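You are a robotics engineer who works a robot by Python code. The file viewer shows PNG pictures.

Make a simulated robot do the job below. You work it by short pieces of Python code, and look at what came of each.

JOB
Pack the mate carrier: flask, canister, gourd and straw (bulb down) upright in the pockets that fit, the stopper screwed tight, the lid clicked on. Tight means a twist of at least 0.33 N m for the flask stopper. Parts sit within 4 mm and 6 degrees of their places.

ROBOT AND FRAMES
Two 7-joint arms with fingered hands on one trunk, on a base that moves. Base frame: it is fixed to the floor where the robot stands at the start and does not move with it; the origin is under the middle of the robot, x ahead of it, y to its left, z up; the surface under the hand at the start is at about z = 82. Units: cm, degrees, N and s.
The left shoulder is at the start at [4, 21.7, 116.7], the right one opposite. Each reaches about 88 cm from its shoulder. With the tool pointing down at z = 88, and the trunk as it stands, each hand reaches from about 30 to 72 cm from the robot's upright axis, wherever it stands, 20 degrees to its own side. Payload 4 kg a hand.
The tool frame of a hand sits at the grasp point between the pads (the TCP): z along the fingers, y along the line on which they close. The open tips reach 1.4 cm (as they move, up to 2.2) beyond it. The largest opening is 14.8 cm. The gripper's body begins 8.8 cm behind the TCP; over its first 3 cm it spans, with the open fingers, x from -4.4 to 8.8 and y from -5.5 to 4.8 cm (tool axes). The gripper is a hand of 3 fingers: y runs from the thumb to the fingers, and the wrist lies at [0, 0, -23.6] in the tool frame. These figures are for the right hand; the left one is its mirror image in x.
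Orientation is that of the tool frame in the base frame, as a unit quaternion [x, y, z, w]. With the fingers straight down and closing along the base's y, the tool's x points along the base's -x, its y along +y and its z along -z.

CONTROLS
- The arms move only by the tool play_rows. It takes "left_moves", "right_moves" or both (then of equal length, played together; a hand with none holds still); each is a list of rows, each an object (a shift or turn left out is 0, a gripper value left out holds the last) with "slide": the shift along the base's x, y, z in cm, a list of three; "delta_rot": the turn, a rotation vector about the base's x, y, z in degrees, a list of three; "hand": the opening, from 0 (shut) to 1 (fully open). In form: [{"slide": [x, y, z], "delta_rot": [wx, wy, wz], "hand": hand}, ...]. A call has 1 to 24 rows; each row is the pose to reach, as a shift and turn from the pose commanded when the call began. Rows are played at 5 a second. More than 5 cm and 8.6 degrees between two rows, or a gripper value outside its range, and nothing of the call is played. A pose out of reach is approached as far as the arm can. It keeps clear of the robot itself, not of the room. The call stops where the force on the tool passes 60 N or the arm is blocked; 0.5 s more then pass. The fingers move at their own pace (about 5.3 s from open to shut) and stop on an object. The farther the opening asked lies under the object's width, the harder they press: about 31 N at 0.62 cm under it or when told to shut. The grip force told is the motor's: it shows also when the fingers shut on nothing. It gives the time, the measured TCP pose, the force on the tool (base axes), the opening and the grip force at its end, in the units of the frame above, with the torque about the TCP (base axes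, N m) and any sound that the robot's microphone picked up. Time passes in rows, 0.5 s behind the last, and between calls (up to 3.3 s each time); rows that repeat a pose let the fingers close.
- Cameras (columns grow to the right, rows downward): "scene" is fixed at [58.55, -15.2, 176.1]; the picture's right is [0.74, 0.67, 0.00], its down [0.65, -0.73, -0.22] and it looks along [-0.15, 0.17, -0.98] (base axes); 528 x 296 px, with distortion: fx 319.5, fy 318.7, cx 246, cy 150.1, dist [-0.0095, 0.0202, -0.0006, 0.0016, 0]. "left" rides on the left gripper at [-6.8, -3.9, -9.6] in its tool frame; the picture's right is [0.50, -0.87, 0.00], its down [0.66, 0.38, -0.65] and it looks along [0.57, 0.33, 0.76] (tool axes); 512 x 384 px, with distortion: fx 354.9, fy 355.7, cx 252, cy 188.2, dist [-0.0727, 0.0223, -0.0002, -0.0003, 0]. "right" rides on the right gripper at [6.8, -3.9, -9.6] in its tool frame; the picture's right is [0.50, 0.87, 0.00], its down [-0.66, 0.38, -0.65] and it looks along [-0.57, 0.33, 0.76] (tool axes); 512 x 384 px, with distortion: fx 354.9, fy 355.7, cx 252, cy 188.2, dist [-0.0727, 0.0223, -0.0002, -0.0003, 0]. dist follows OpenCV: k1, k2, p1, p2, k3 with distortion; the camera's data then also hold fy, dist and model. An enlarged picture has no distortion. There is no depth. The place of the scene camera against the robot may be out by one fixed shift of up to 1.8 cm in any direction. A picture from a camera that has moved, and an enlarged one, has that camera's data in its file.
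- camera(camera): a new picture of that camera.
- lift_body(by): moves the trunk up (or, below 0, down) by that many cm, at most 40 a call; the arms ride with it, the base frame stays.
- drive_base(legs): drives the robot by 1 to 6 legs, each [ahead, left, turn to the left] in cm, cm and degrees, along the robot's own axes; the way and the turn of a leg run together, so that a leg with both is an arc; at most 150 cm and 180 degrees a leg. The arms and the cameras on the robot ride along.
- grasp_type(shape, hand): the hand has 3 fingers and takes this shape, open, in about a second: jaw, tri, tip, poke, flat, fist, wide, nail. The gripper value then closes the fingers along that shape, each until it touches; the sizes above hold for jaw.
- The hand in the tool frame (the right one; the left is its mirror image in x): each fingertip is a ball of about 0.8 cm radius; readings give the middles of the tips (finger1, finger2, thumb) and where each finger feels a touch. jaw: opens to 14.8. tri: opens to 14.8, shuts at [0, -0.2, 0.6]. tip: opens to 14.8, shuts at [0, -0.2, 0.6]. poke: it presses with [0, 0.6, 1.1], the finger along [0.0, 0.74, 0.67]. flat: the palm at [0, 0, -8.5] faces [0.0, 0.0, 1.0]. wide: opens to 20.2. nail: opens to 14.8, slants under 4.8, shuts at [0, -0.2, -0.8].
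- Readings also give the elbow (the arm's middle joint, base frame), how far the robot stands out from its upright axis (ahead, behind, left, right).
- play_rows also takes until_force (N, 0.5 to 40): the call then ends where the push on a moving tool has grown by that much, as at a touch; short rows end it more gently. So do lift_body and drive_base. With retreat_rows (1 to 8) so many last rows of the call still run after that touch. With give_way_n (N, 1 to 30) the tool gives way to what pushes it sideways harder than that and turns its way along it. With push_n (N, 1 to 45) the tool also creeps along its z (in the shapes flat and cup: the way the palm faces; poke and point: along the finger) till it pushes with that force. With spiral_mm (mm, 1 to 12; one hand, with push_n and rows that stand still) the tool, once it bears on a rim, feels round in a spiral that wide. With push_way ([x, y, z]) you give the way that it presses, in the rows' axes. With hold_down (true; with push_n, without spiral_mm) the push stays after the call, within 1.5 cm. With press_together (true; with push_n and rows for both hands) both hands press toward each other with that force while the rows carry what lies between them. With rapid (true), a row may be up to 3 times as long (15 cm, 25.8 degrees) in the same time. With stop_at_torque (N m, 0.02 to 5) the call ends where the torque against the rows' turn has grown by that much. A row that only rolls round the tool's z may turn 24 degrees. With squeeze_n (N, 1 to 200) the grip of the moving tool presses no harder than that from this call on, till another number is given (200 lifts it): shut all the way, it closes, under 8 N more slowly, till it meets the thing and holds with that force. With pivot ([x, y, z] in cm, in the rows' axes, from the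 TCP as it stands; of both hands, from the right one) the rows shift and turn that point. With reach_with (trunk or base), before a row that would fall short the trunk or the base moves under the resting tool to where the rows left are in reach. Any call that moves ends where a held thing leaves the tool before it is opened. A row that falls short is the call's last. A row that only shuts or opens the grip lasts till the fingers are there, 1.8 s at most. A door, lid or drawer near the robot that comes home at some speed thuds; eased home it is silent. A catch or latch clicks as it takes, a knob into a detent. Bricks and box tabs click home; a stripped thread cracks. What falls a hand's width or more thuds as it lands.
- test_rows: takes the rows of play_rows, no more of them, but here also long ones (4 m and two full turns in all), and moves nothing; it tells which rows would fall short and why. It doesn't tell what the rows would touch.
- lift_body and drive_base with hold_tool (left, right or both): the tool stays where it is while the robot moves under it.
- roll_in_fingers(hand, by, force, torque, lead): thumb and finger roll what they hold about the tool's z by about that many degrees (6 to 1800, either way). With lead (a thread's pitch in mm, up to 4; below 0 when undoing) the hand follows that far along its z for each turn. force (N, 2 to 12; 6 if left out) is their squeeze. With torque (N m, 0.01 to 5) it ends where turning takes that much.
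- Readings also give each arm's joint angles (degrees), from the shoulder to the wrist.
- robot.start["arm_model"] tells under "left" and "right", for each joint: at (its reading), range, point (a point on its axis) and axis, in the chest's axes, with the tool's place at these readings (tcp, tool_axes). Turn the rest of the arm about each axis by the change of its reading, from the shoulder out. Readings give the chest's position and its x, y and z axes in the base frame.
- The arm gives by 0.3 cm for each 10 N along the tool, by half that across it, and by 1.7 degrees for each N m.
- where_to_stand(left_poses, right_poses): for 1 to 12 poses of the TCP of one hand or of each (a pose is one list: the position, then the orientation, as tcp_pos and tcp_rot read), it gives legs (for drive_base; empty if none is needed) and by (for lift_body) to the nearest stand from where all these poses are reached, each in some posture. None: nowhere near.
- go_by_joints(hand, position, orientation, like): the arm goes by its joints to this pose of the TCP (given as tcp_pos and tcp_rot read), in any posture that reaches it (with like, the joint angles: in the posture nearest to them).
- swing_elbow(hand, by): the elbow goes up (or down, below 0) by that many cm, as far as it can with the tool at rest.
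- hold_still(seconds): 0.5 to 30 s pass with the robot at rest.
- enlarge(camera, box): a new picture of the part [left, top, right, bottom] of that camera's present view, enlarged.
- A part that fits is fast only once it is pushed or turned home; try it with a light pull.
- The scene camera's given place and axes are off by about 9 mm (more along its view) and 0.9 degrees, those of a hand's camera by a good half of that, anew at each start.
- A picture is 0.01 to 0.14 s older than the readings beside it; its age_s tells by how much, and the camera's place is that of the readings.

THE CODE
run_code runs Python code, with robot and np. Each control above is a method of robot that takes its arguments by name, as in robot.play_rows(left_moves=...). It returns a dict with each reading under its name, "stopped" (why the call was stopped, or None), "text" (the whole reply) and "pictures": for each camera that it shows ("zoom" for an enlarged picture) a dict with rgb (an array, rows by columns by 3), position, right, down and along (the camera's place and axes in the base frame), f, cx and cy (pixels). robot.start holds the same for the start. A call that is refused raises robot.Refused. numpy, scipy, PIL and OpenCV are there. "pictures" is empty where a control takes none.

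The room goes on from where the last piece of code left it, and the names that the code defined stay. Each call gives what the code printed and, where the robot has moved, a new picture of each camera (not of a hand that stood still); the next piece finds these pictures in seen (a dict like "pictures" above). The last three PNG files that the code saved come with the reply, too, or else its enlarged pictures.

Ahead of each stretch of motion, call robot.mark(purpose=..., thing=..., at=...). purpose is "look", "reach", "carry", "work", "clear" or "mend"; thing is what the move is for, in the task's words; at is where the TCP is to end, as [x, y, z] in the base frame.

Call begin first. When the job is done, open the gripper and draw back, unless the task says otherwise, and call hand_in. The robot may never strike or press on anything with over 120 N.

Request:
begin()

```text
The code runs in /workdir/runs/start0.
t: 0.0
left_tcp_pos: [43.72, 11.59, 112.27]
left_tcp_rot: [0.0, 1.0, 0.0, -0.001]
left_ft_force: [0.4, 0.2, -0.2]
left_wrist_torque: [-0.03, 0.0, -0.01]
left_opening: 14.77
left_grip_force: 0.1
left_shape: jaw
left_fingertips: [[-7.15, 3.99, 0.67], [7.07, 4.05, 0.54], [-0.05, -8.22, 0.59]]
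left_joint angles: [115.8, 30.1, -89.4, 103.9, -106.3, 120.5, -55.6]
left_elbow: [33.78, 37.11, 131.15]
right_tcp_pos: [39.56, -21.82, 108.67]
right_tcp_rot: [-0.001, 1.0, 0.0, -0.001]
right_ft_force: [0.5, 0.0, 0.3]
right_wrist_torque: [0.02, 0.01, 0.0]
right_opening: 14.77
right_grip_force: 0.0
right_shape: jaw
right_fingertips: [[7.13, 4.05, 0.58], [-7.09, 4.11, 0.53], [-0.01, -8.22, 0.58]]
right_joint angles: [-28.4, 146.5, 35.5, 119.3, -69.7, 74.4, 120.1]
right_elbow: [21.25, -40.23, 143.44]
trunk travel left (down, up): [-33.8, 16.8]
robot x, y, heading: [-0.09, 0.33, 0.0]
stands out: [53.2, 27.6, 43.4, 48.2]
chest position: [0.43, -0.01, 116.56]
chest axes: [[1.0, 0.0, -0.0041], [0.0, 1.0, 0.0003], [0.0041, -0.0003, 1.0]]
at 0 s; pictures: scene, right, left
```

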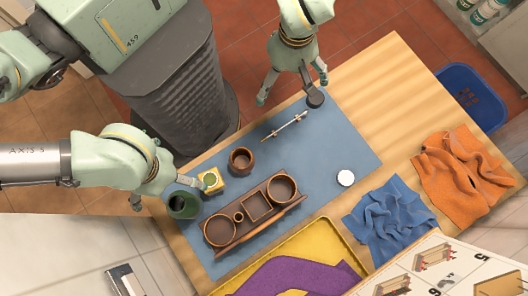

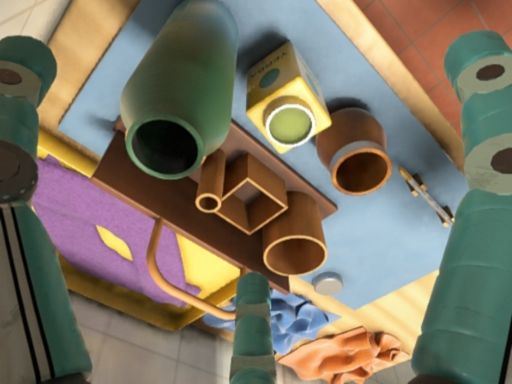

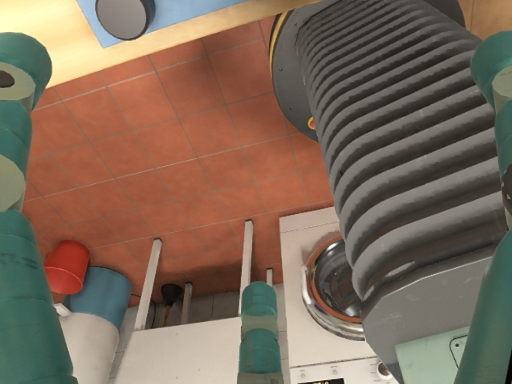

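```python
import json
print({k:(v if k not in ('pictures','text') else '...') for k,v in robot.start.items()})
for k,p in robot.start['pictures'].items():
    print(k,{a:b for a,b in p.items() if a!='rgb'})
r=robot.enlarge(camera='scene',box=[150,130,330,280])
print({a:b for a,b in r['pictures']['zoom'].items() if a!='rgb'}, r['pictures']['zoom']['rgb'].shape)
z1=r['pictures']['zoom']
r=robot.enlarge(camera='scene',box=[240,70,390,200])
z2=r['pictures']['zoom']
```

```text
{'stopped': None, 'text': '...', 't': 0.0, 'left_tcp_pos': [43.72, 11.59, 112.27], 'left_tcp_rot': [0.0, 1.0, 0.0, -0.001], 'left_ft_force': [0.4, 0.2, -0.2], 'left_wrist_torque': [-0.03, 0.0, -0.01], 'left_opening': 14.77, 'left_grip_force': 0.1, 'left_shape': 'jaw', 'left_fingertips': [[-7.15, 3.99, 0.67], [7.07, 4.05, 0.54], [-0.05, -8.22, 0.59]], 'left_joint angles': [115.8, 30.1, -89.4, 103.9, -106.3, 120.5, -55.6], 'left_elbow': [33.78, 37.11, 131.15], 'right_tcp_pos': [39.56, -21.82, 108.67], 'right_tcp_rot': [-0.001, 1.0, 0.0, -0.001], 'right_ft_force': [0.5, 0.0, 0.3], 'right_wrist_torque': [0.02, 0.01, 0.0], 'right_opening': 14.77, 'right_grip_force': 0.0, 'right_shape': 'jaw', 'right_fingertips': [[7.13, 4.05, 0.58], [-7.09, 4.11, 0.53], [-0.01, -8.22, 0.58]], 'right_joint angles': [-28.4, 146.5, 35.5, 119.3, -69.7, 74.4, 120.1], 'right_elbow': [21.25, -40.23, 143.44], 'trunk travel left (down, up)': [-33.8, 16.8], 'robot x, y, heading': [-0.09, 0.33, 0.0], 'stands out': [53.2, 27.6, 43.4, 48.2], 'chest position': [0.43, -0.01, 116.56], 'chest axes': [[1.0, 0.0, -0.0041], [0.0, 1.0, 0.0003], [0.0041, -0.0003, 1.0]], 'pictures': '...', 'arm_model': {'left': {'at': [115.82, 30.15, -89.37, 103.91, -106.27, 120.52, -55.65], 'range': [[-66.0, 170.0], [-23.0, 147.0], [-147.0, 147.0], [2.0, 144.0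], [-164.0, 164.0], [-164.0, 164.0], [-172.0, 172.0]], 'point': [[3.53, 14.68, 0.09], [3.53, 21.69, 0.09], [12.04, 27.2, 4.25], [33.24, 37.44, 14.65], [38.02, 29.75, 17.1], [42.67, 11.62, 19.61], [42.71, 11.62, 14.11]], 'axis': [[0.0, -1.0, 0.0003], [-0.4393, 0.0003, 0.8984], [-0.7768, -0.5024, -0.3797], [0.4442, -0.0098, -0.8959], [-0.2464, 0.96, -0.1327], [0.485, 0.7151, 0.5034], [-0.0072, 0.0004, 1.0]], 'slides': [False, False, False, False, False, False, False], 'tcp': [42.84, 11.61, -3.96], 'tool_axes': [[-1.0, -0.0001, -0.0072], [0.0, 1.0, -0.0004], [0.0072, -0.0004, -1.0]]}, 'right': {'at': [-28.4, 146.46, 35.5, 119.28, -69.67, 74.36, 120.11], 'range': [[-66.0, 170.0], [-23.0, 147.0], [-147.0, 147.0], [2.0, 144.0], [-164.0, 164.0], [-164.0, 164.0], [-172.0, 172.0]], 'point': [[3.53, -14.6, 0.1], [3.53, -21.62, 0.1], [7.84, -27.67, 8.16], [20.51, -40.33, 26.64], [27.85, -34.91, 24.44], [38.53, -21.84, 15.97], [38.57, -21.83, 10.47]], 'axis': [[0.0, -1.0, 0.0003], [-0.8816, 0.0002, 0.472], [0.3934, -0.5522, 0.735], [-0.2997, 0.6788, 0.6704], [0.5656, 0.6923, -0.4481], [-0.4311, 0.7493, -0.5027], [0.0067, 0.0006, -1.0]], 'slides': [False, False, False, False, False, False, False], 'tcp': [38.69, -21.82, -7.59], 'tool_axes': [[-1.0, -0.0001, -0.0067], [-0.0001, 1.0, 0.0006], [0.0067, 0.0006, -1.0]]}}}
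scene {'position': array([ 58.55, -15.2 , 176.1 ]), 'right': array([0.7437, 0.6685, 0.    ]), 'down': array([ 0.6518, -0.7252, -0.222 ]), 'along': array([-0.1484,  0.1651, -0.9751]), 'f': 319.5, 'cx': 246.0, 'cy': 150.1, 'fy': 318.7, 'dist': array([-0.0095,  0.0202, -0.0006,  0.0016,  0.    ]), 'model': 'radial', 'age_s': 0.076}
right {'position': array([ 32.91, -25.71, 118.35]), 'right': array([-0.5002,  0.866 ,  0.002 ]), 'down': array([0.656 , 0.3774, 0.6537]), 'along': array([ 0.5653,  0.3282, -0.7567]), 'f': 354.9, 'cx': 252.0, 'cy': 188.2, 'fy': 355.7, 'dist': array([-0.0727,  0.0223, -0.0002, -0.0003,  0.    ]), 'model': 'radial', 'age_s': 0.068}
left {'position': array([ 50.73,   7.6 , 121.87]), 'right': array([-5.002e-01, -8.660e-01,  6.000e-04]), 'down': array([-0.6541,  0.3783,  0.6551]), 'along': array([-0.5675,  0.3272, -0.7555]), 'f': 354.9, 'cx': 252.0, 'cy': 188.2, 'fy': 355.7, 'dist': array([-0.0727,  0.0223, -0.0002, -0.0003,  0.    ]), 'model': 'radial', 'age_s': 0.076}
{'position': array([ 58.55, -15.2 , 176.1 ]), 'right': array([0.7437, 0.6685, 0.    ]), 'down': array([ 0.6518, -0.7252, -0.222 ]), 'along': array([-0.1484,  0.1651, -0.9751]), 'f': 627.7, 'cx': 276.1, 'cy': 39.6, 'age_s': 0.076} (296, 528, 3)
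at 0 s; pictures: 002_zoom.png, 003_zoom.png
```

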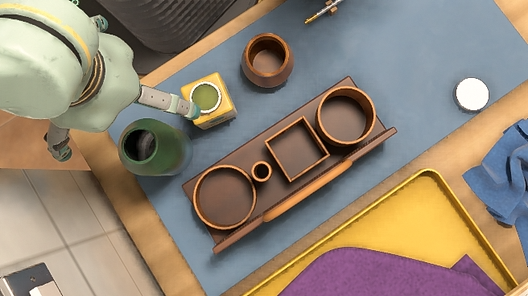

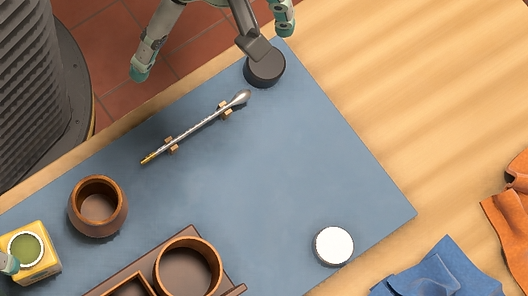

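```python
import cv2
from PIL import Image
from scipy.spatial.transform import Rotation as Rot
def ray(p,u,v):
    fx=p['f']; fy=p.get('fy',fx)
    if 'dist' in p and p['dist'] is not None:
        K=np.array([[fx,0,p['cx']],[0,fy,p['cy']],[0,0,1.]])
        q=cv2.undistortPoints(np.array([[[u,v]]],float),K,np.array(p['dist'],float))[0,0]
    else: q=[(u-p['cx'])/fx,(v-p['cy'])/fy]
    d=np.array(p['along'])+q[0]*np.array(p['right'])+q[1]*np.array(p['down'])
    return np.array(p['position'],float),d/np.linalg.norm(d)
def onz(p,u,v,z):
    o,d=ray(p,u,v); return o+d*(z-o[2])/d[2]
def proj(p,X):
    X=np.atleast_2d(np.array(X,float))-np.array(p['position'])
    c=np.stack([X@np.array(p['right']),X@np.array(p['down']),X@np.array(p['along'])],1)
    fx=p['f']; fy=p.get('fy',fx)
    K=np.array([[fx,0,p['cx']],[0,fy,p['cy']],[0,0,1.]])
    d=np.array(p['dist'],float) if p.get('dist') is not None else np.zeros(5)
    return cv2.projectPoints(c,np.zeros(3),np.zeros(3),K,d)[0][:,0]
def tri(obs):
    A=np.zeros((3,3));b=np.zeros(3)
    rs=[ray(*o) for o in obs]
    for o,d in rs:
        M=np.eye(3)-np.outer(d,d);A+=M;b+=M@o
    X=np.linalg.solve(A,b)
    return X,[np.linalg.norm(np.cross(X-o,d)) for o,d in rs]
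def zoom(cam,box,name=None,s=2):
    p=robot.enlarge(camera=cam,box=box)['pictures']['zoom']
    if name: save(p['rgb'],name,s)
    return p
def save(rgb,name,s=2):
    Image.fromarray(cv2.resize(np.array(rgb,np.uint8),None,fx=s,fy=s,interpolation=cv2.INTER_CUBIC)).save(name+'.png')
S0=robot.start['pictures']
sA=zoom('scene',[160,160,260,226],'a')
sB=zoom('scene',[195,165,315,260],'b')
sC=zoom('scene',[250,85,340,150],'c')
for p in (sA,sB,sC): print(p['f'],p['cx'],p['cy'],p['rgb'].shape)
```

```text
1427.2 425.2 -44.4 (296, 528, 3)
992.0 236.3 -46.6 (296, 528, 3)
1451.6 41.4 296.5 (296, 528, 3)
at 0 s; pictures: a.png, b.png, c.png
```

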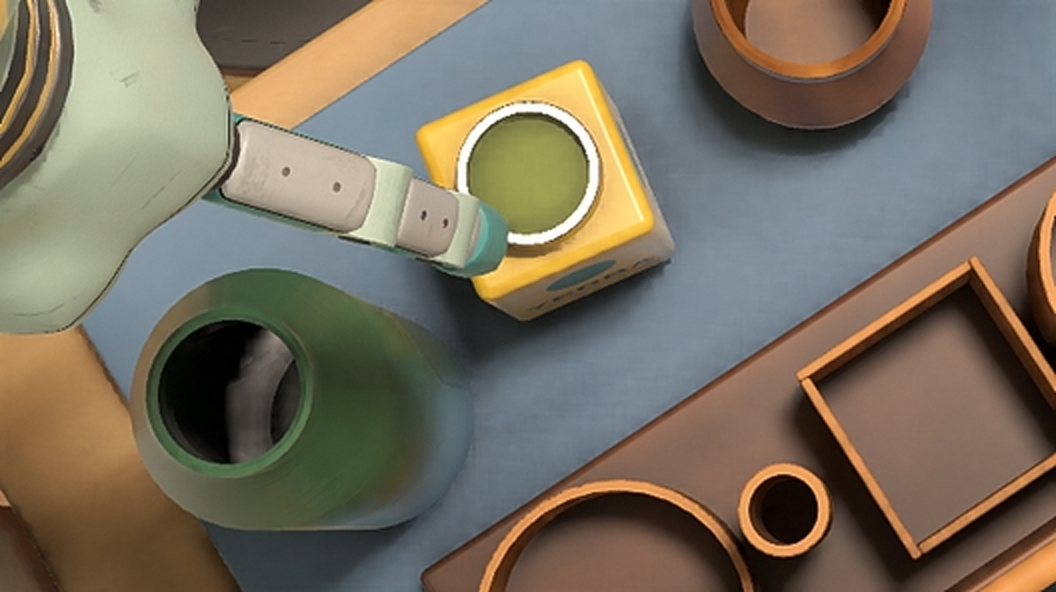

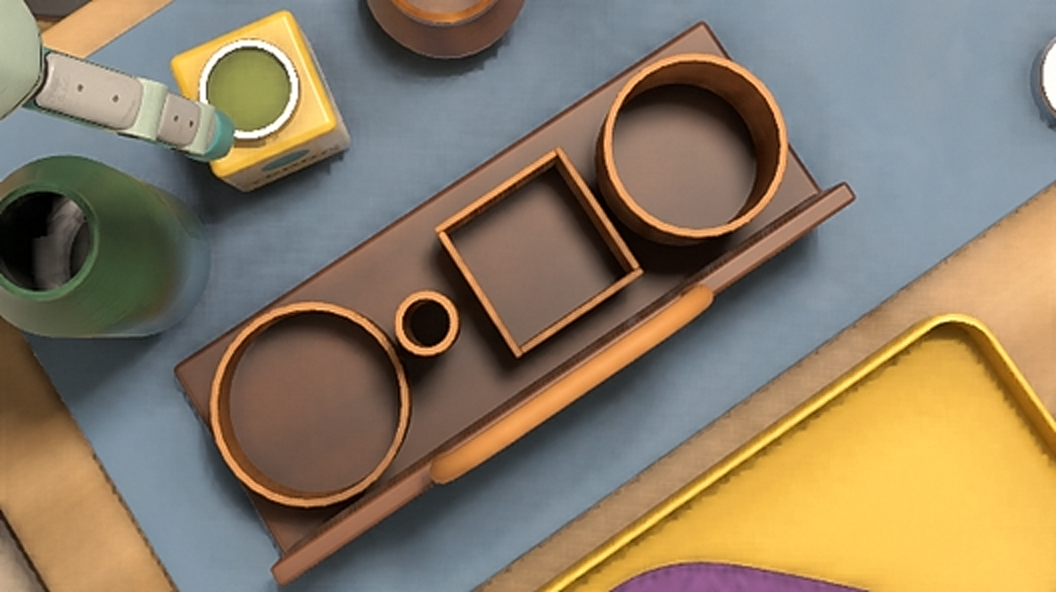

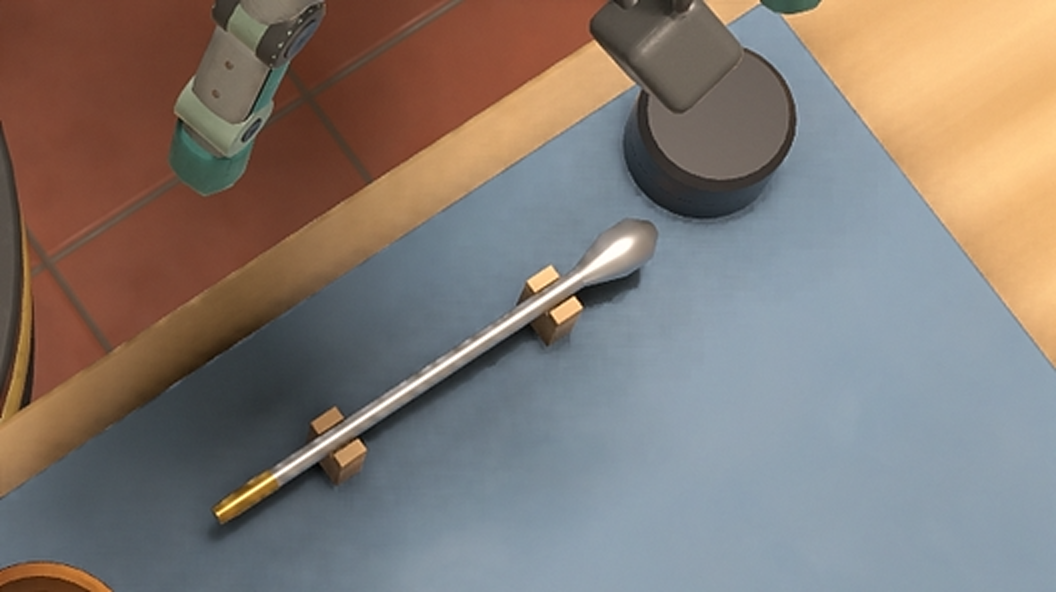

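```python
rA=zoom('right',[90,0,290,190],'a')
rB=zoom('right',[230,30,410,210],'b')
rC=zoom('right',[170,130,370,310],'c')
for p in (rA,rB,rC): print(p['f'],p['cx'],p['cy'],p['rgb'].shape)
```

```text
696.6 381.9 380.4 (384, 512, 3)
739.8 109.8 337.9 (384, 512, 3)
747.8 216.9 123.6 (384, 512, 3)
at 0 s; pictures: a.png, b.png, c.png
```

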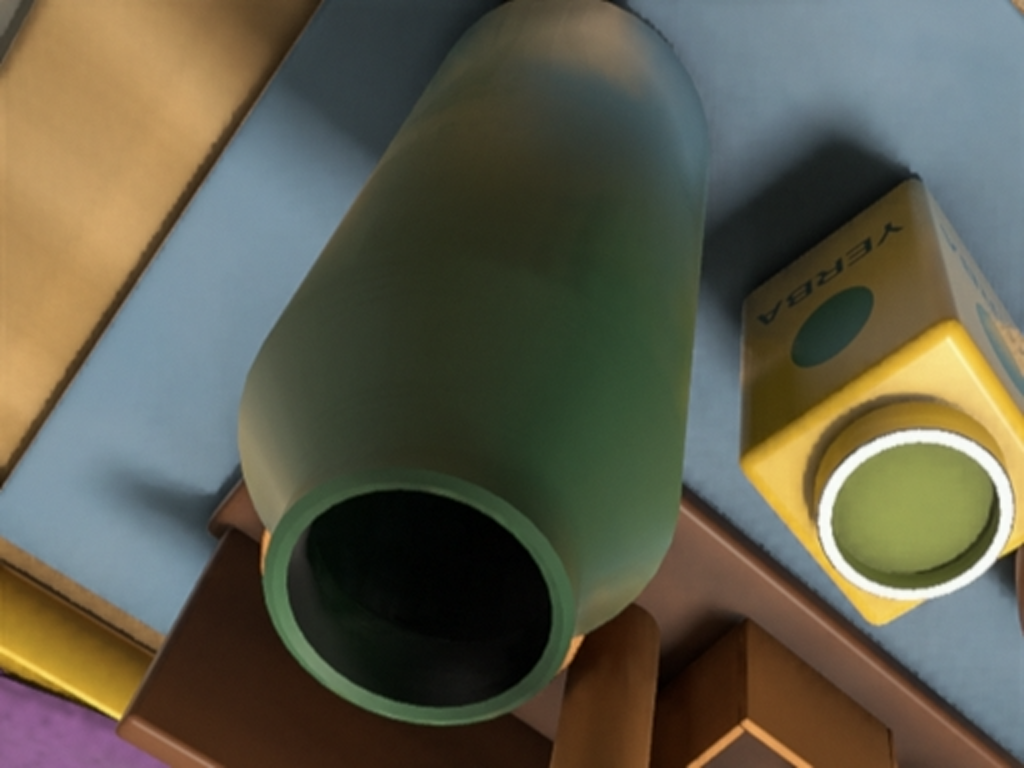

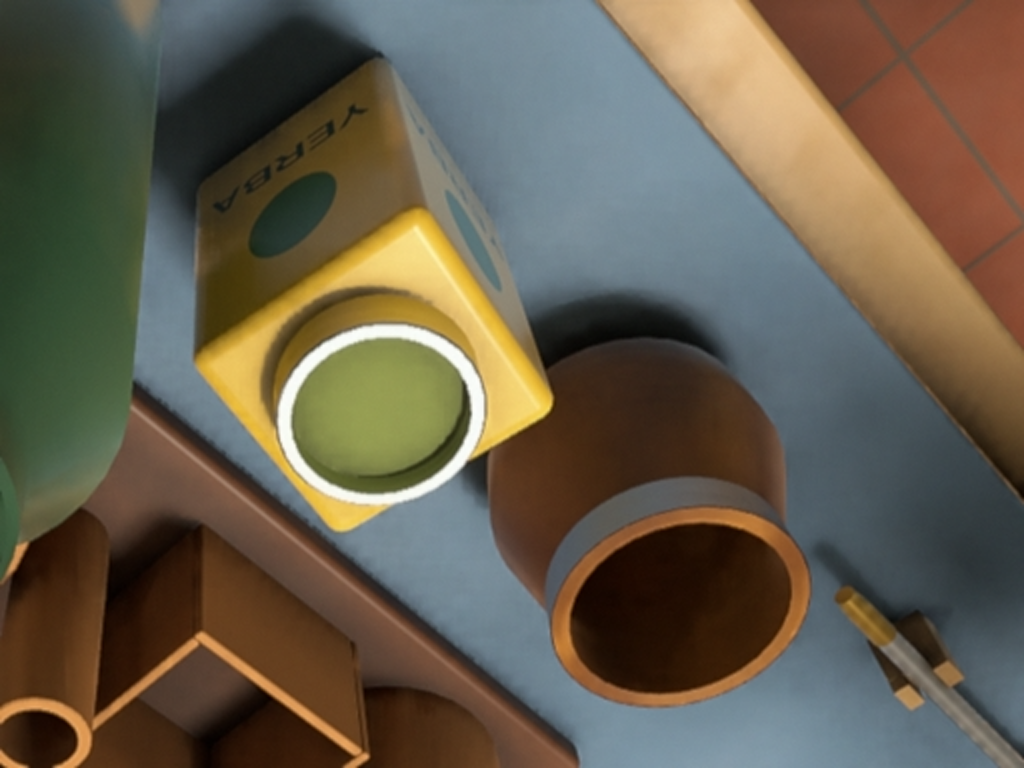

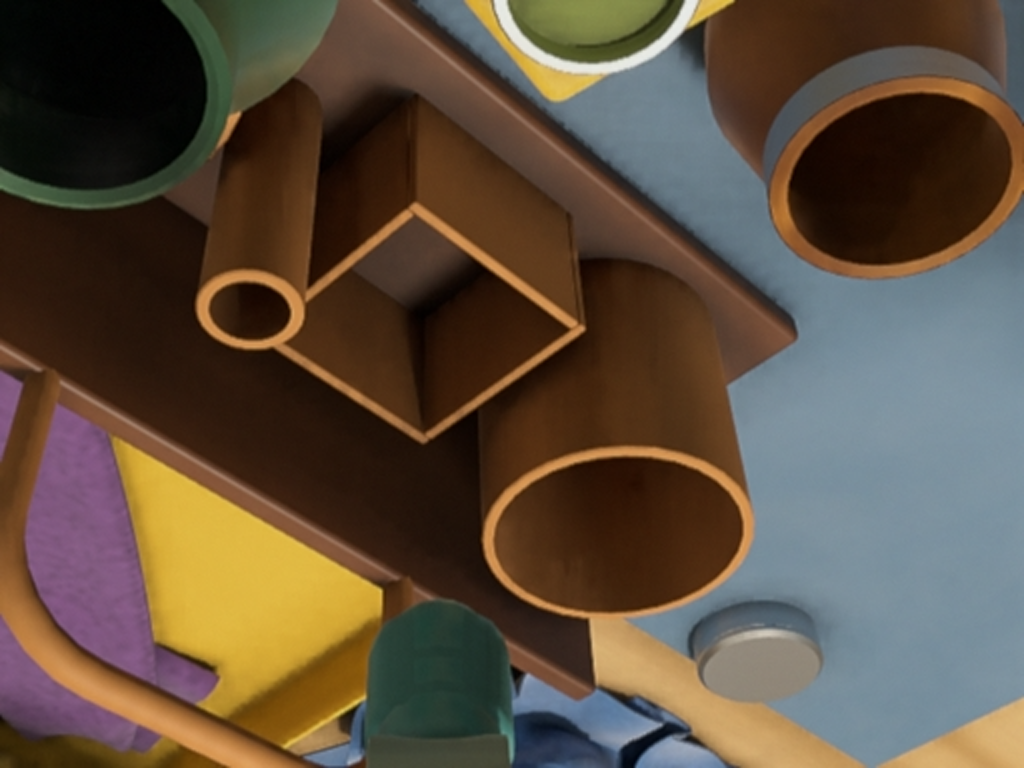

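```python
np.set_printoptions(precision=2,suppress=True)
def h(u,v,s=2): return ((u+0.5)/s-0.5,(v+0.5)/s-0.5)
pairs={'sq0':((sB,437,231),(rC,414,203)),'sq1':((sB,559,148),(rC,586,328)),'sq2':((sB,643,272),(rC,425,443)),
'base':((sB,702,21),(rC,796,326)),'wall':((sB,852,190),(rC,588,692)),
'can1':((sA,583,62),(rB,550,405)),'can0':((sA,419,133),(rB,420,212)),'can2':((sA,653,225),(rB,338,528)),
'canrim':((sA,528,173),(rB,381,413)),'flaskrim':((sA,229,391),(rA,420,598)),'tube':((sB,428,323),(rC,250,310)),
'pocketL':((sB,695,145),(rC,619,532)),'gourd':((z1,2*266,2*56),(rB,681,606)),'lid':((z2,2*334,2*245),(rC,757,665)),
'strawtip':((sC,218,516),(rB,845,595))}
for k,(a,b) in pairs.items():
    X,e=tri([(a[0],*h(*a[1:])),(b[0],*h(*b[1:]))]);print(k,X,np.array(e))
lA=zoom('left',[70,0,190,80],'a')
sD=zoom('scene',[320,160,375,195],'b')
rD=zoom('right',[380,150,470,240],'c')
```

```text
sq0 [ 54.09 -13.    88.11] [0.89 0.89]
sq1 [55.72 -6.57 87.94] [0.82 0.82]
sq2 [61.95 -8.24 88.22] [0.83 0.83]
base [56.69  3.27 81.82] [0.86 0.86]
wall [66.19  0.05 91.72] [0.73 0.73]
can1 [ 43.13 -10.34  90.13] [0.94 0.94]
can0 [ 40.92 -15.35  90.36] [0.97 0.97]
can2 [ 48.04 -12.68  90.52] [0.96 0.96]
canrim [ 44.43 -14.06  91.83] [0.96 0.96]
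flaskrim [ 44.15 -23.51 102.74] [0.91 0.91]
tube [ 56.48 -16.21  91.74] [0.9 0.9]
pocketL [60.07 -2.81 90.68] [0.78 0.78]
gourd [46.36 -3.78 89.46] [0.74 0.74]
lid [72.09 13.32 82.93] [0.79 0.79]
strawtip [46.56  4.94 83.09] [0.79 0.79]
at 0 s; pictures: a.png, b.png, c.png
```

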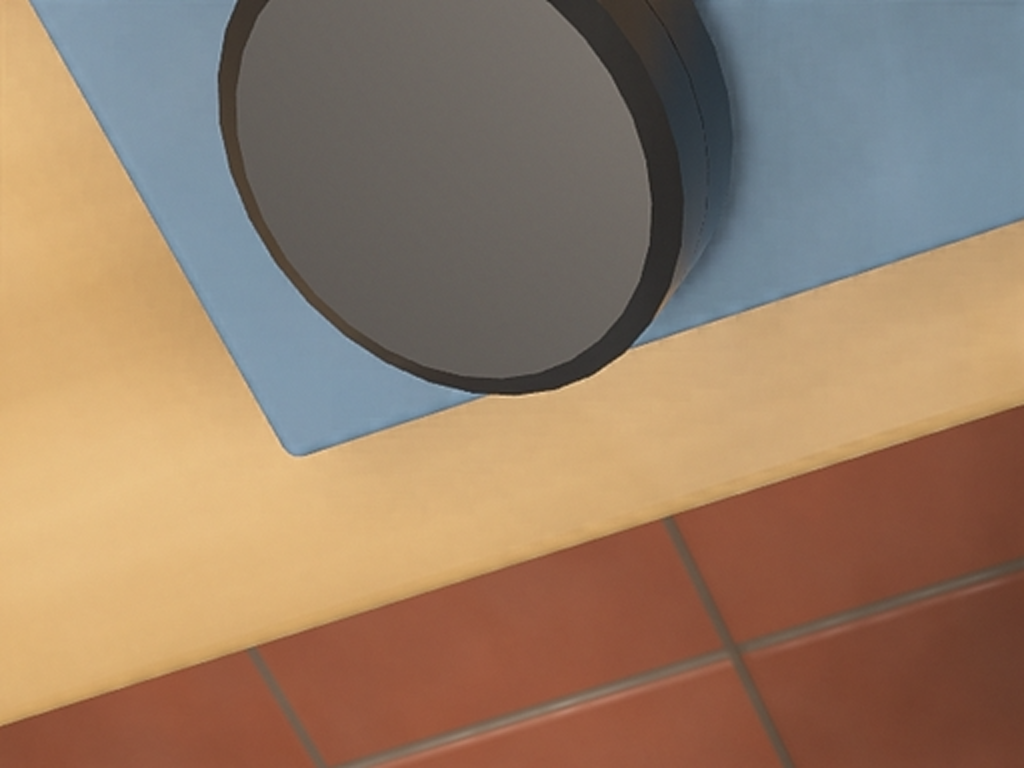

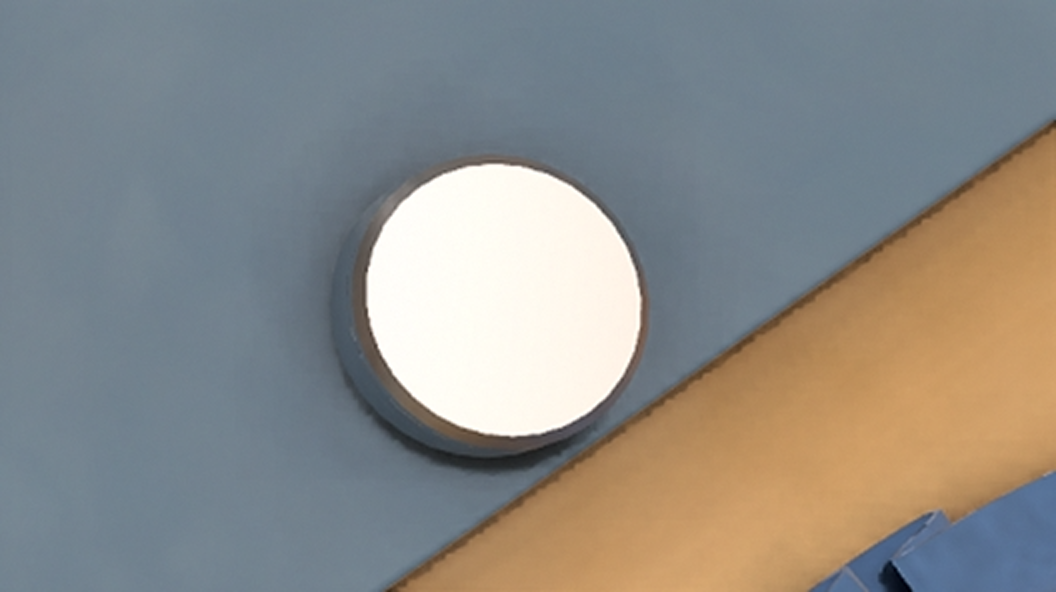

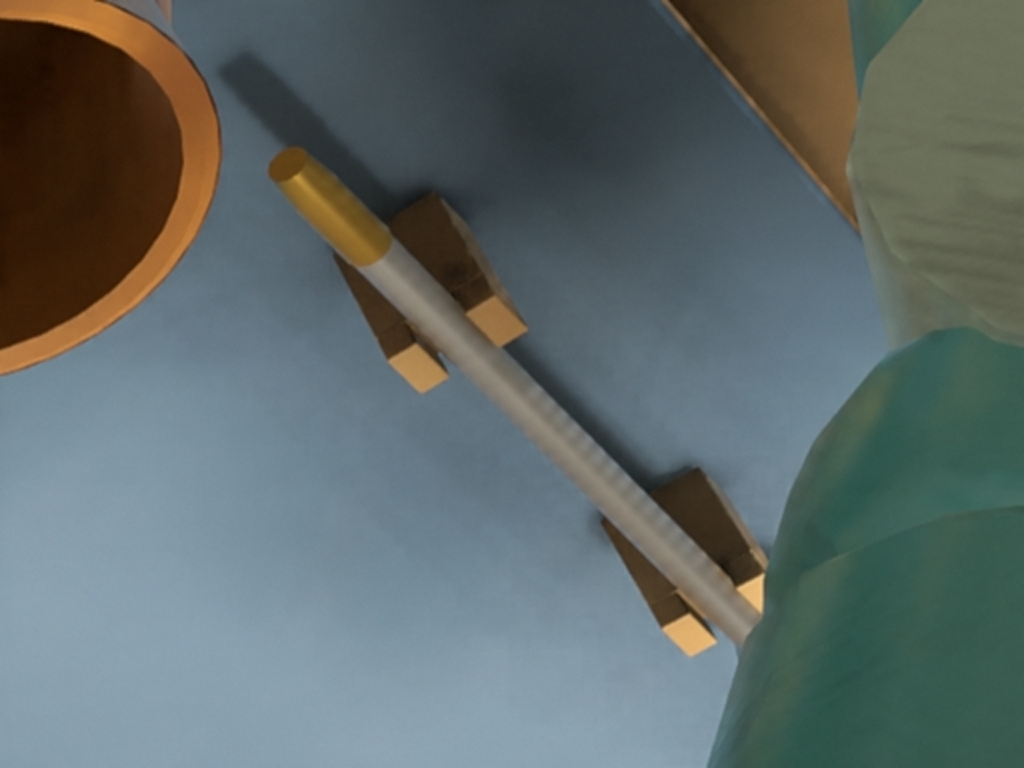

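```python
st=robot.start
def tipsW(r,hand):
    R=Rot.from_quat(r[hand+'_tcp_rot']); return R.apply(np.array(r[hand+'_fingertips']))+np.array(r[hand+'_tcp_pos'])
def draw(p,pts,name,s=2,lines=None,col=(255,0,0)):
    im=cv2.resize(np.array(p['rgb'],np.uint8),None,fx=s,fy=s,interpolation=cv2.INTER_CUBIC)
    if pts is not None and len(pts):
        for q in proj(p,pts):
            q=(q+0.5)*s-0.5
            if np.all(np.abs(q)<1e4): cv2.circle(im,(int(round(q[0])),int(round(q[1]))),2,col,-1)
    for L in (lines or []):
        q=(proj(p,L)+0.5)*s-0.5
        cv2.polylines(im,[np.round(np.clip(q,-1e4,1e4)*16).astype(np.int32)],False,col,1,cv2.LINE_AA,4)
    Image.fromarray(im).save(name+'.png')
TL=tipsW(st,'left');TR=tipsW(st,'right');print(TL,TR)
sE=zoom('scene',[245,60,340,113]);draw(sE,TL,'a')
sF=zoom('scene',[115,160,215,216]);draw(sF,TR,'b')
draw(S0['right'],TR,'c')
```

```text
[[ 50.87  15.58 111.59]
 [ 36.65  15.64 111.74]
 [ 43.77   3.37 111.68]] [[ 32.42 -17.78 108.1 ]
 [ 46.64 -17.7  108.13]
 [ 39.59 -30.04 108.09]]
at 0 s; pictures: a.png, b.png, c.png
```

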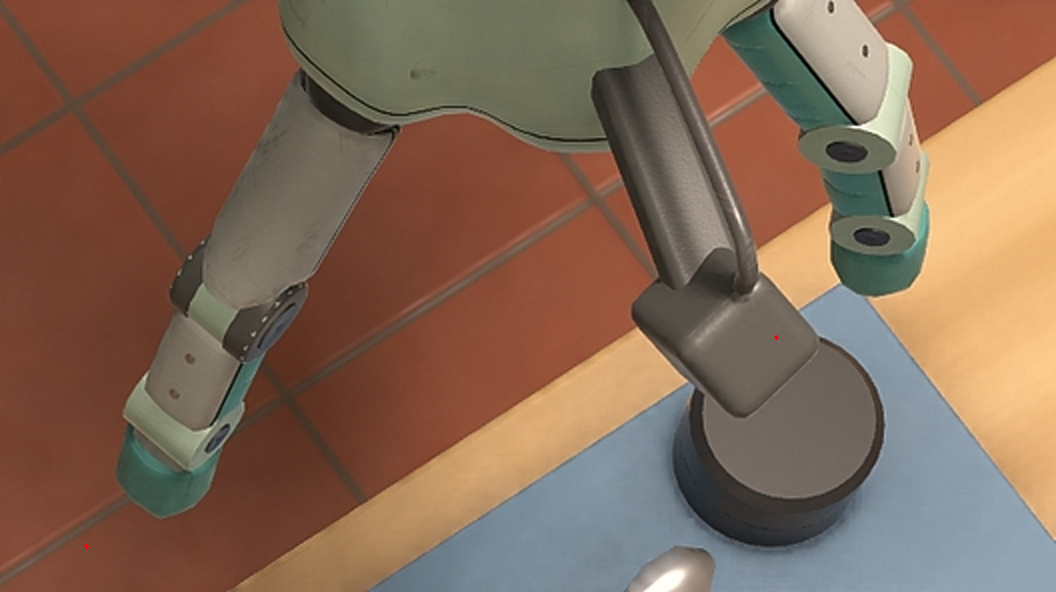

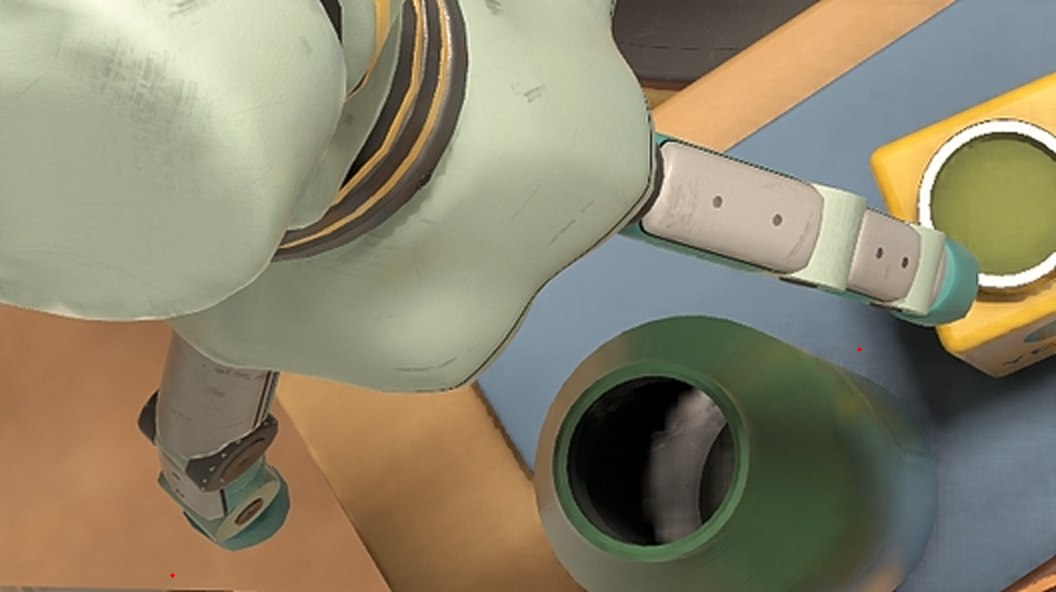

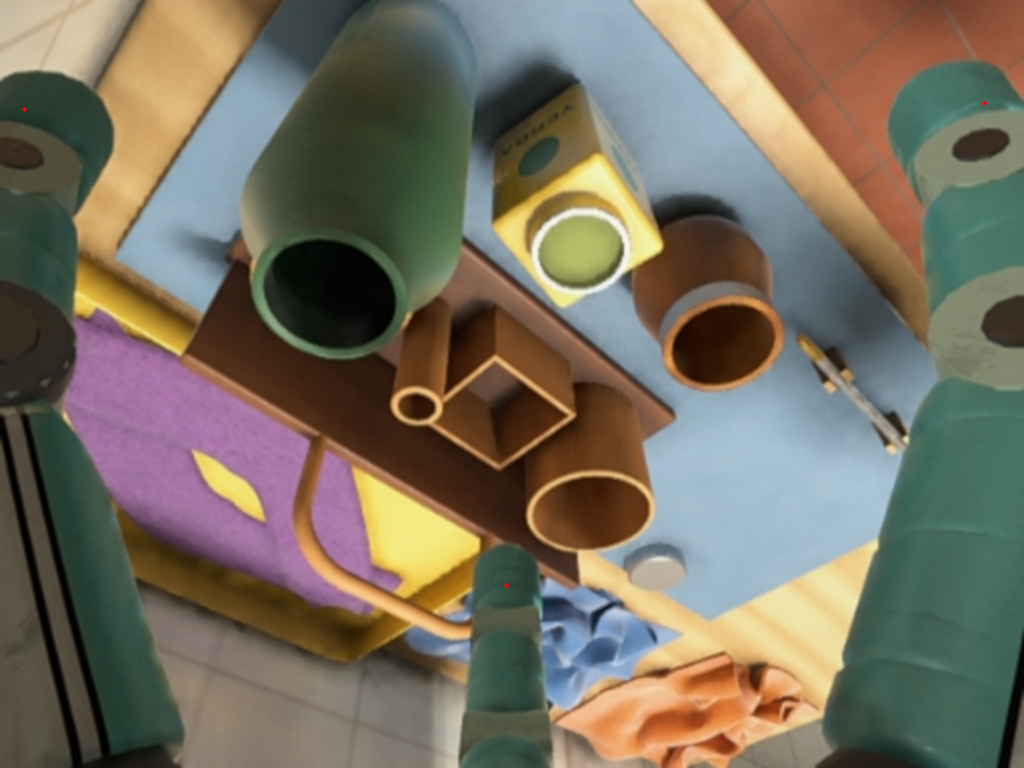

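```python
save(S0['scene']['rgb'],'a',3)
save(S0['left']['rgb'],'b',2)
sG=zoom('scene',[200,0,420,124],'c')
```

```text
at 0 s; pictures: a.png, b.png, c.png
```

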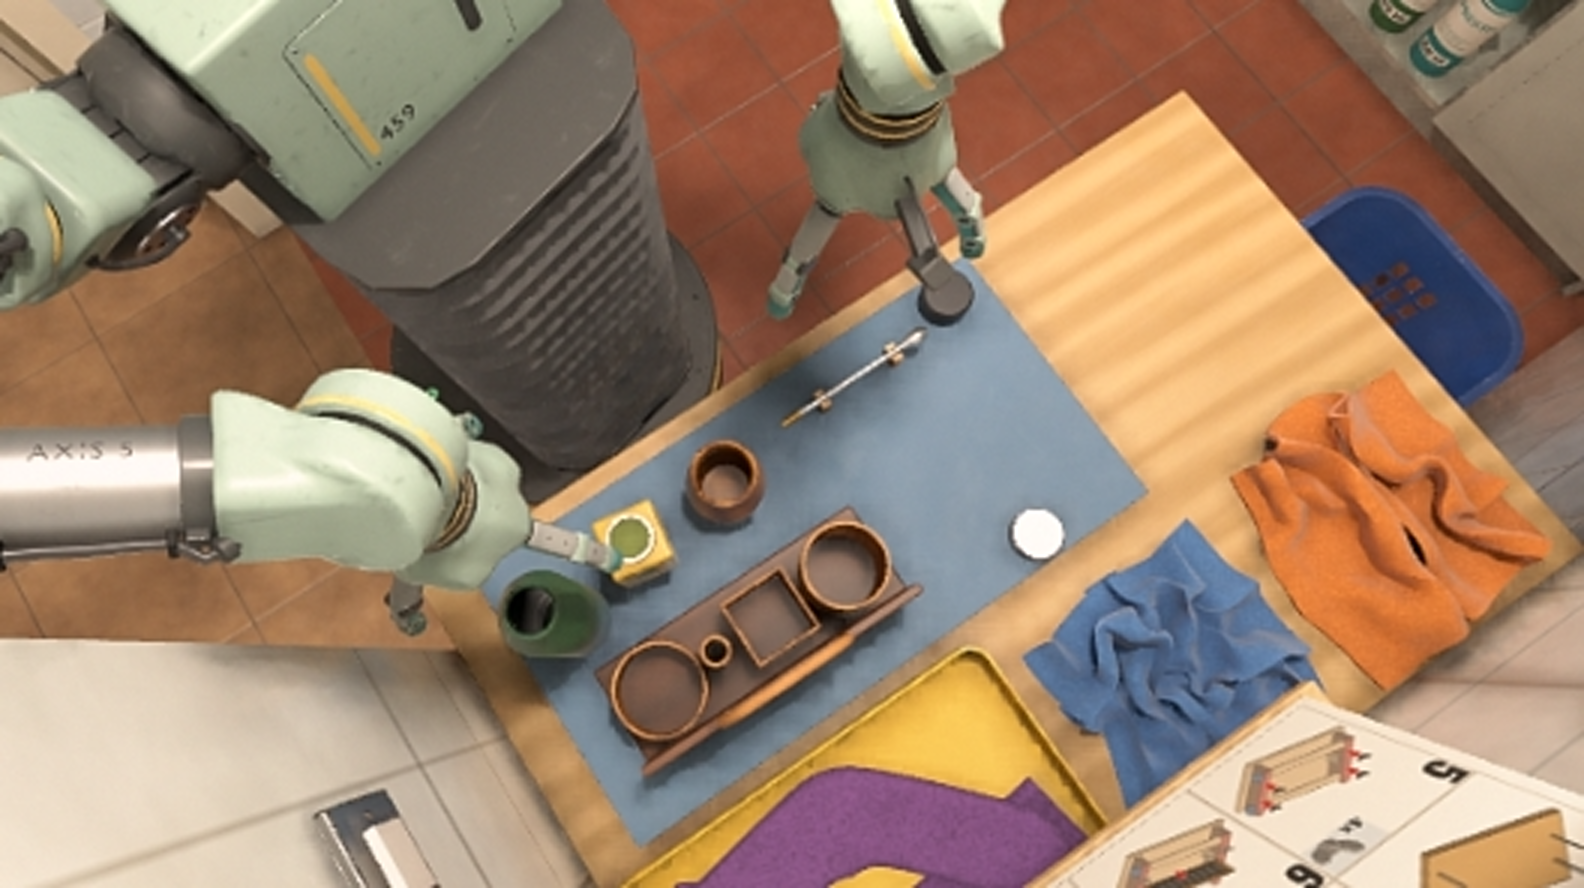

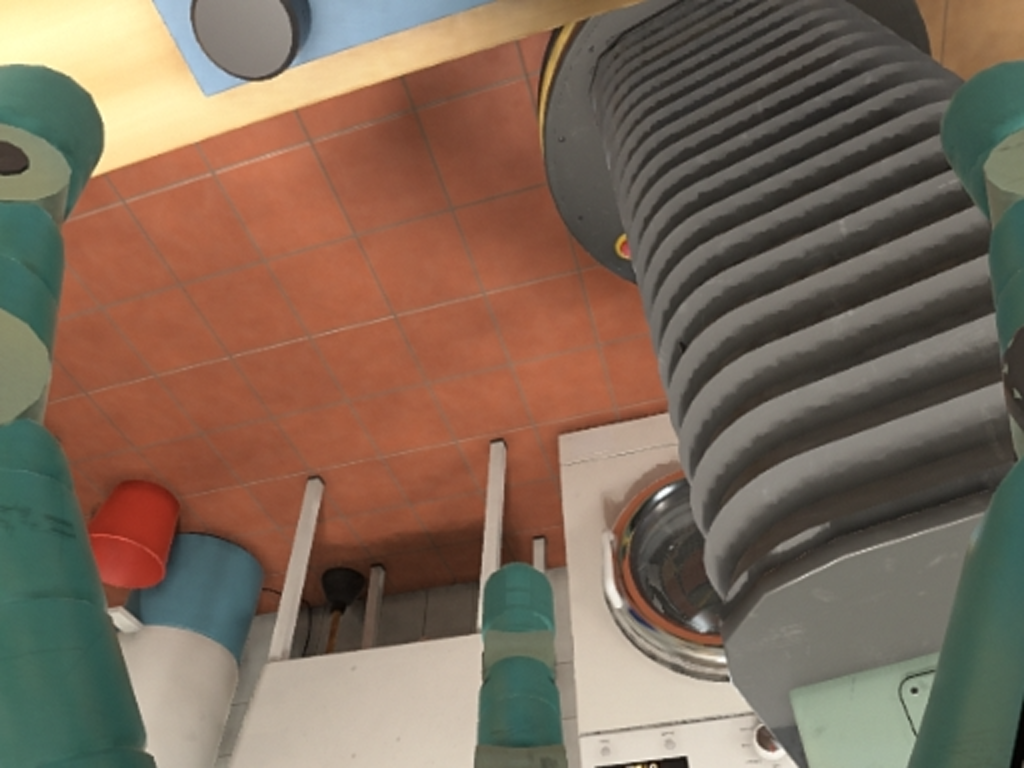

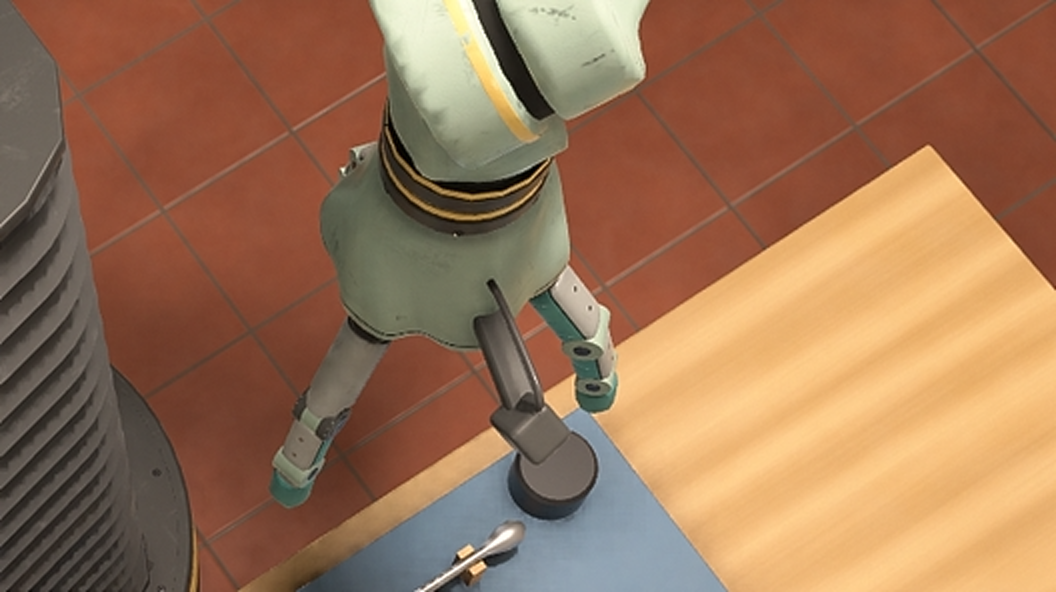

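```python
from scipy.optimize import least_squares
for p in (S0['scene'],z1,z2,sA,sB,sC,sD,sE,sF,sG): p['cam']='scene'
for p in (S0['right'],rA,rB,rC,rD): p['cam']='right'
for p in (S0['left'],lA): p['cam']='left'
_zoom=zoom
def zoom(cam,box,name=None,s=2):
    p=_zoom(cam,[float(b) for b in box],name,s);p['cam']=cam;return p
CAL={c:np.zeros(6) for c in ('scene','right','left')}
def cor(p,cal=None):
    c=(cal or CAL)[p['cam']]
    Rc=np.stack([p['right'],p['down'],p['along']],1).astype(float)
    U,_,Vt=np.linalg.svd(Rc);Rc=U@Vt
    R2=Rc@Rot.from_rotvec(np.radians(c[3:])).as_matrix()
    q=dict(p);q['position']=np.array(p['position'])+Rc@c[:3];q['right'],q['down'],q['along']=R2.T
    return q
tl=[(125,203),(213,173),(311,142),(415,109),(526,78),(182,283),(266,259),(357,235),(452,209),(231,356),(394,315),(484,294)]
ts=[(78,94),(207,18),(163,210),(292,130),(251,331),(341,454),(204,541),(474,369),(604,286),(729,205),(856,125),(975,49),(757,14)]
for u in tl: print('L',onz(S0['left'],*h(*u),0))
for u in ts: print('S',onz(sG,*h(*u),0))
print('R',onz(rB,*h(902,53),0), 'lA',onz(lA,*h(733,652),0))
rE=zoom('right',[340,0,512,129],'a')
rF=zoom('right',[20,90,140,180],'b')
rG=zoom('right',[290,250,390,325],'c')
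```

```text
L [ 33.47 101.2    0.  ]
L [29.12 82.09  0.  ]
L [24.38 62.58  0.  ]
L [19.84 43.2   0.  ]
L [14.83 24.06  0.  ]
L [ 14.74 105.27   0.  ]
L [10.12 86.14  0.  ]
L [ 5.15 66.99  0.  ]
L [ 0.51 47.99  0.  ]
L [ -4.83 110.28   0.  ]
L [-14.11  71.98   0.  ]
L [-19.11  52.73   0.  ]
S [-38.53  63.98   0.  ]
S [-33.6   83.74  -0.  ]
S [-18.86  58.98   0.  ]
S [-14.17  78.74   0.  ]
S [ 0.82 53.91  0.  ]
S [20.12 48.99  0.  ]
S [15.12 29.26  0.  ]
S [25.06 68.72  0.  ]
S [30.02 88.51  0.  ]
S [ 34.81 108.18  -0.  ]
S [ 40.01 128.43   0.  ]
S [ 44.92 148.02   0.  ]
S [ 20.29 133.     0.  ]
R [39.62 39.52  0.  ] lA [24.47 62.68  0.  ]
at 0 s; pictures: a.png, b.png, c.png
```

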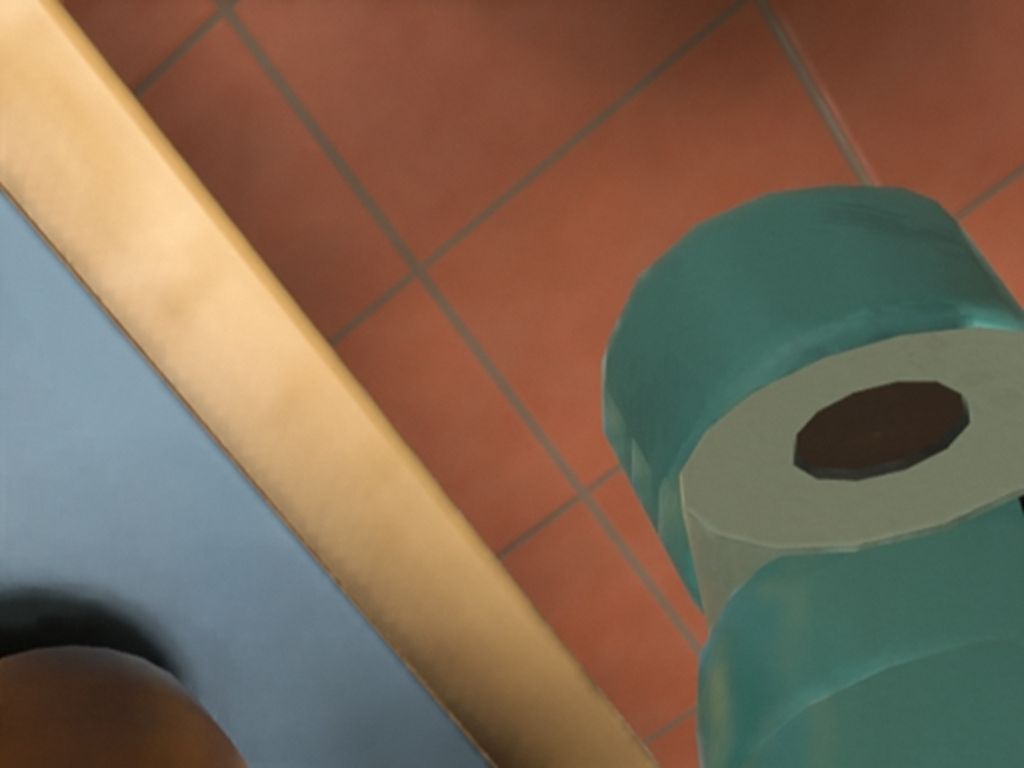

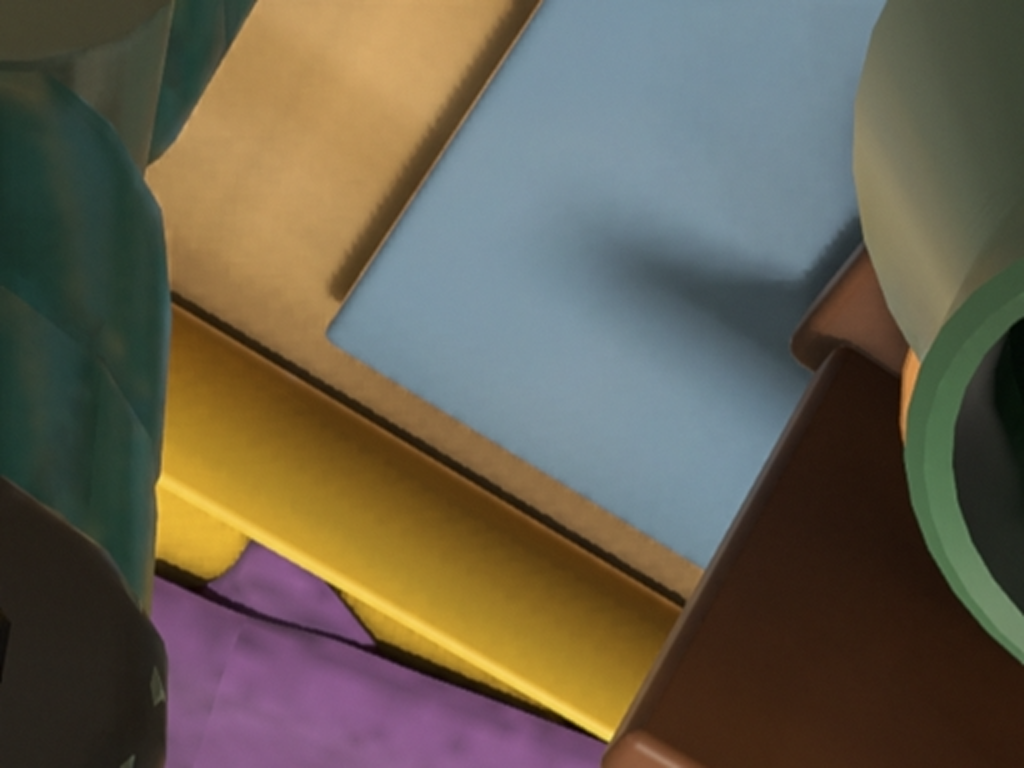

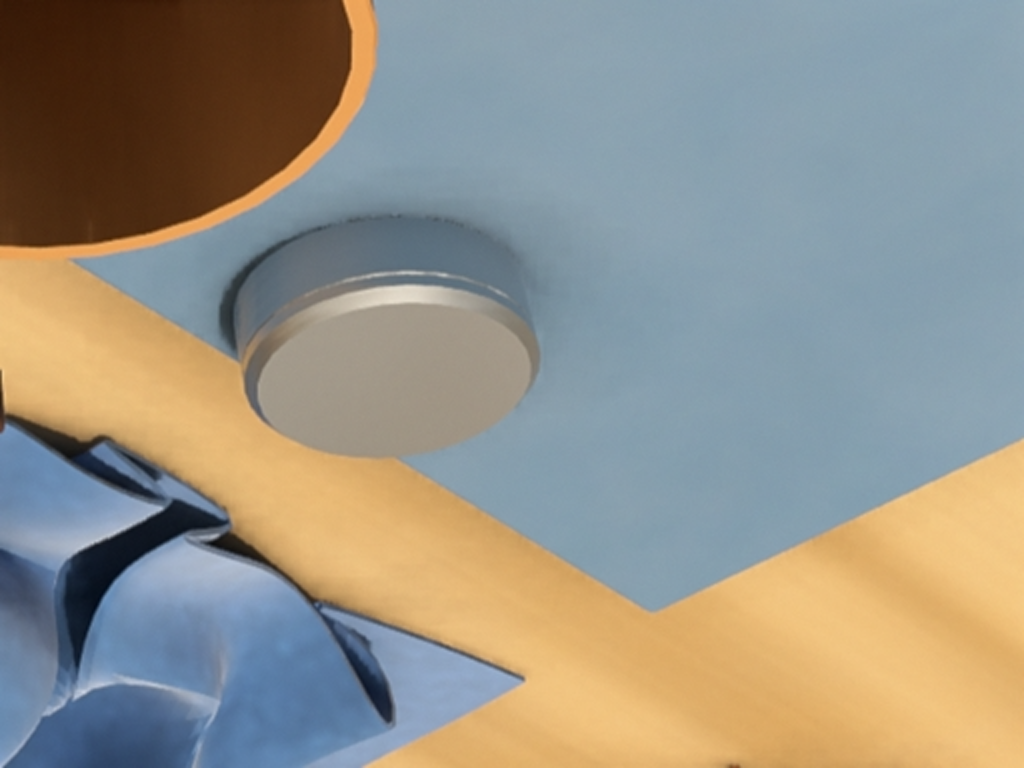

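```python
sH=zoom('scene',[180,235,268,290],'a')
sI=zoom('scene',[335,145,423,195],'b')
sJ=zoom('scene',[225,178,313,228],'c')
```

```text
at 0 s; pictures: a.png, b.png, c.png
```

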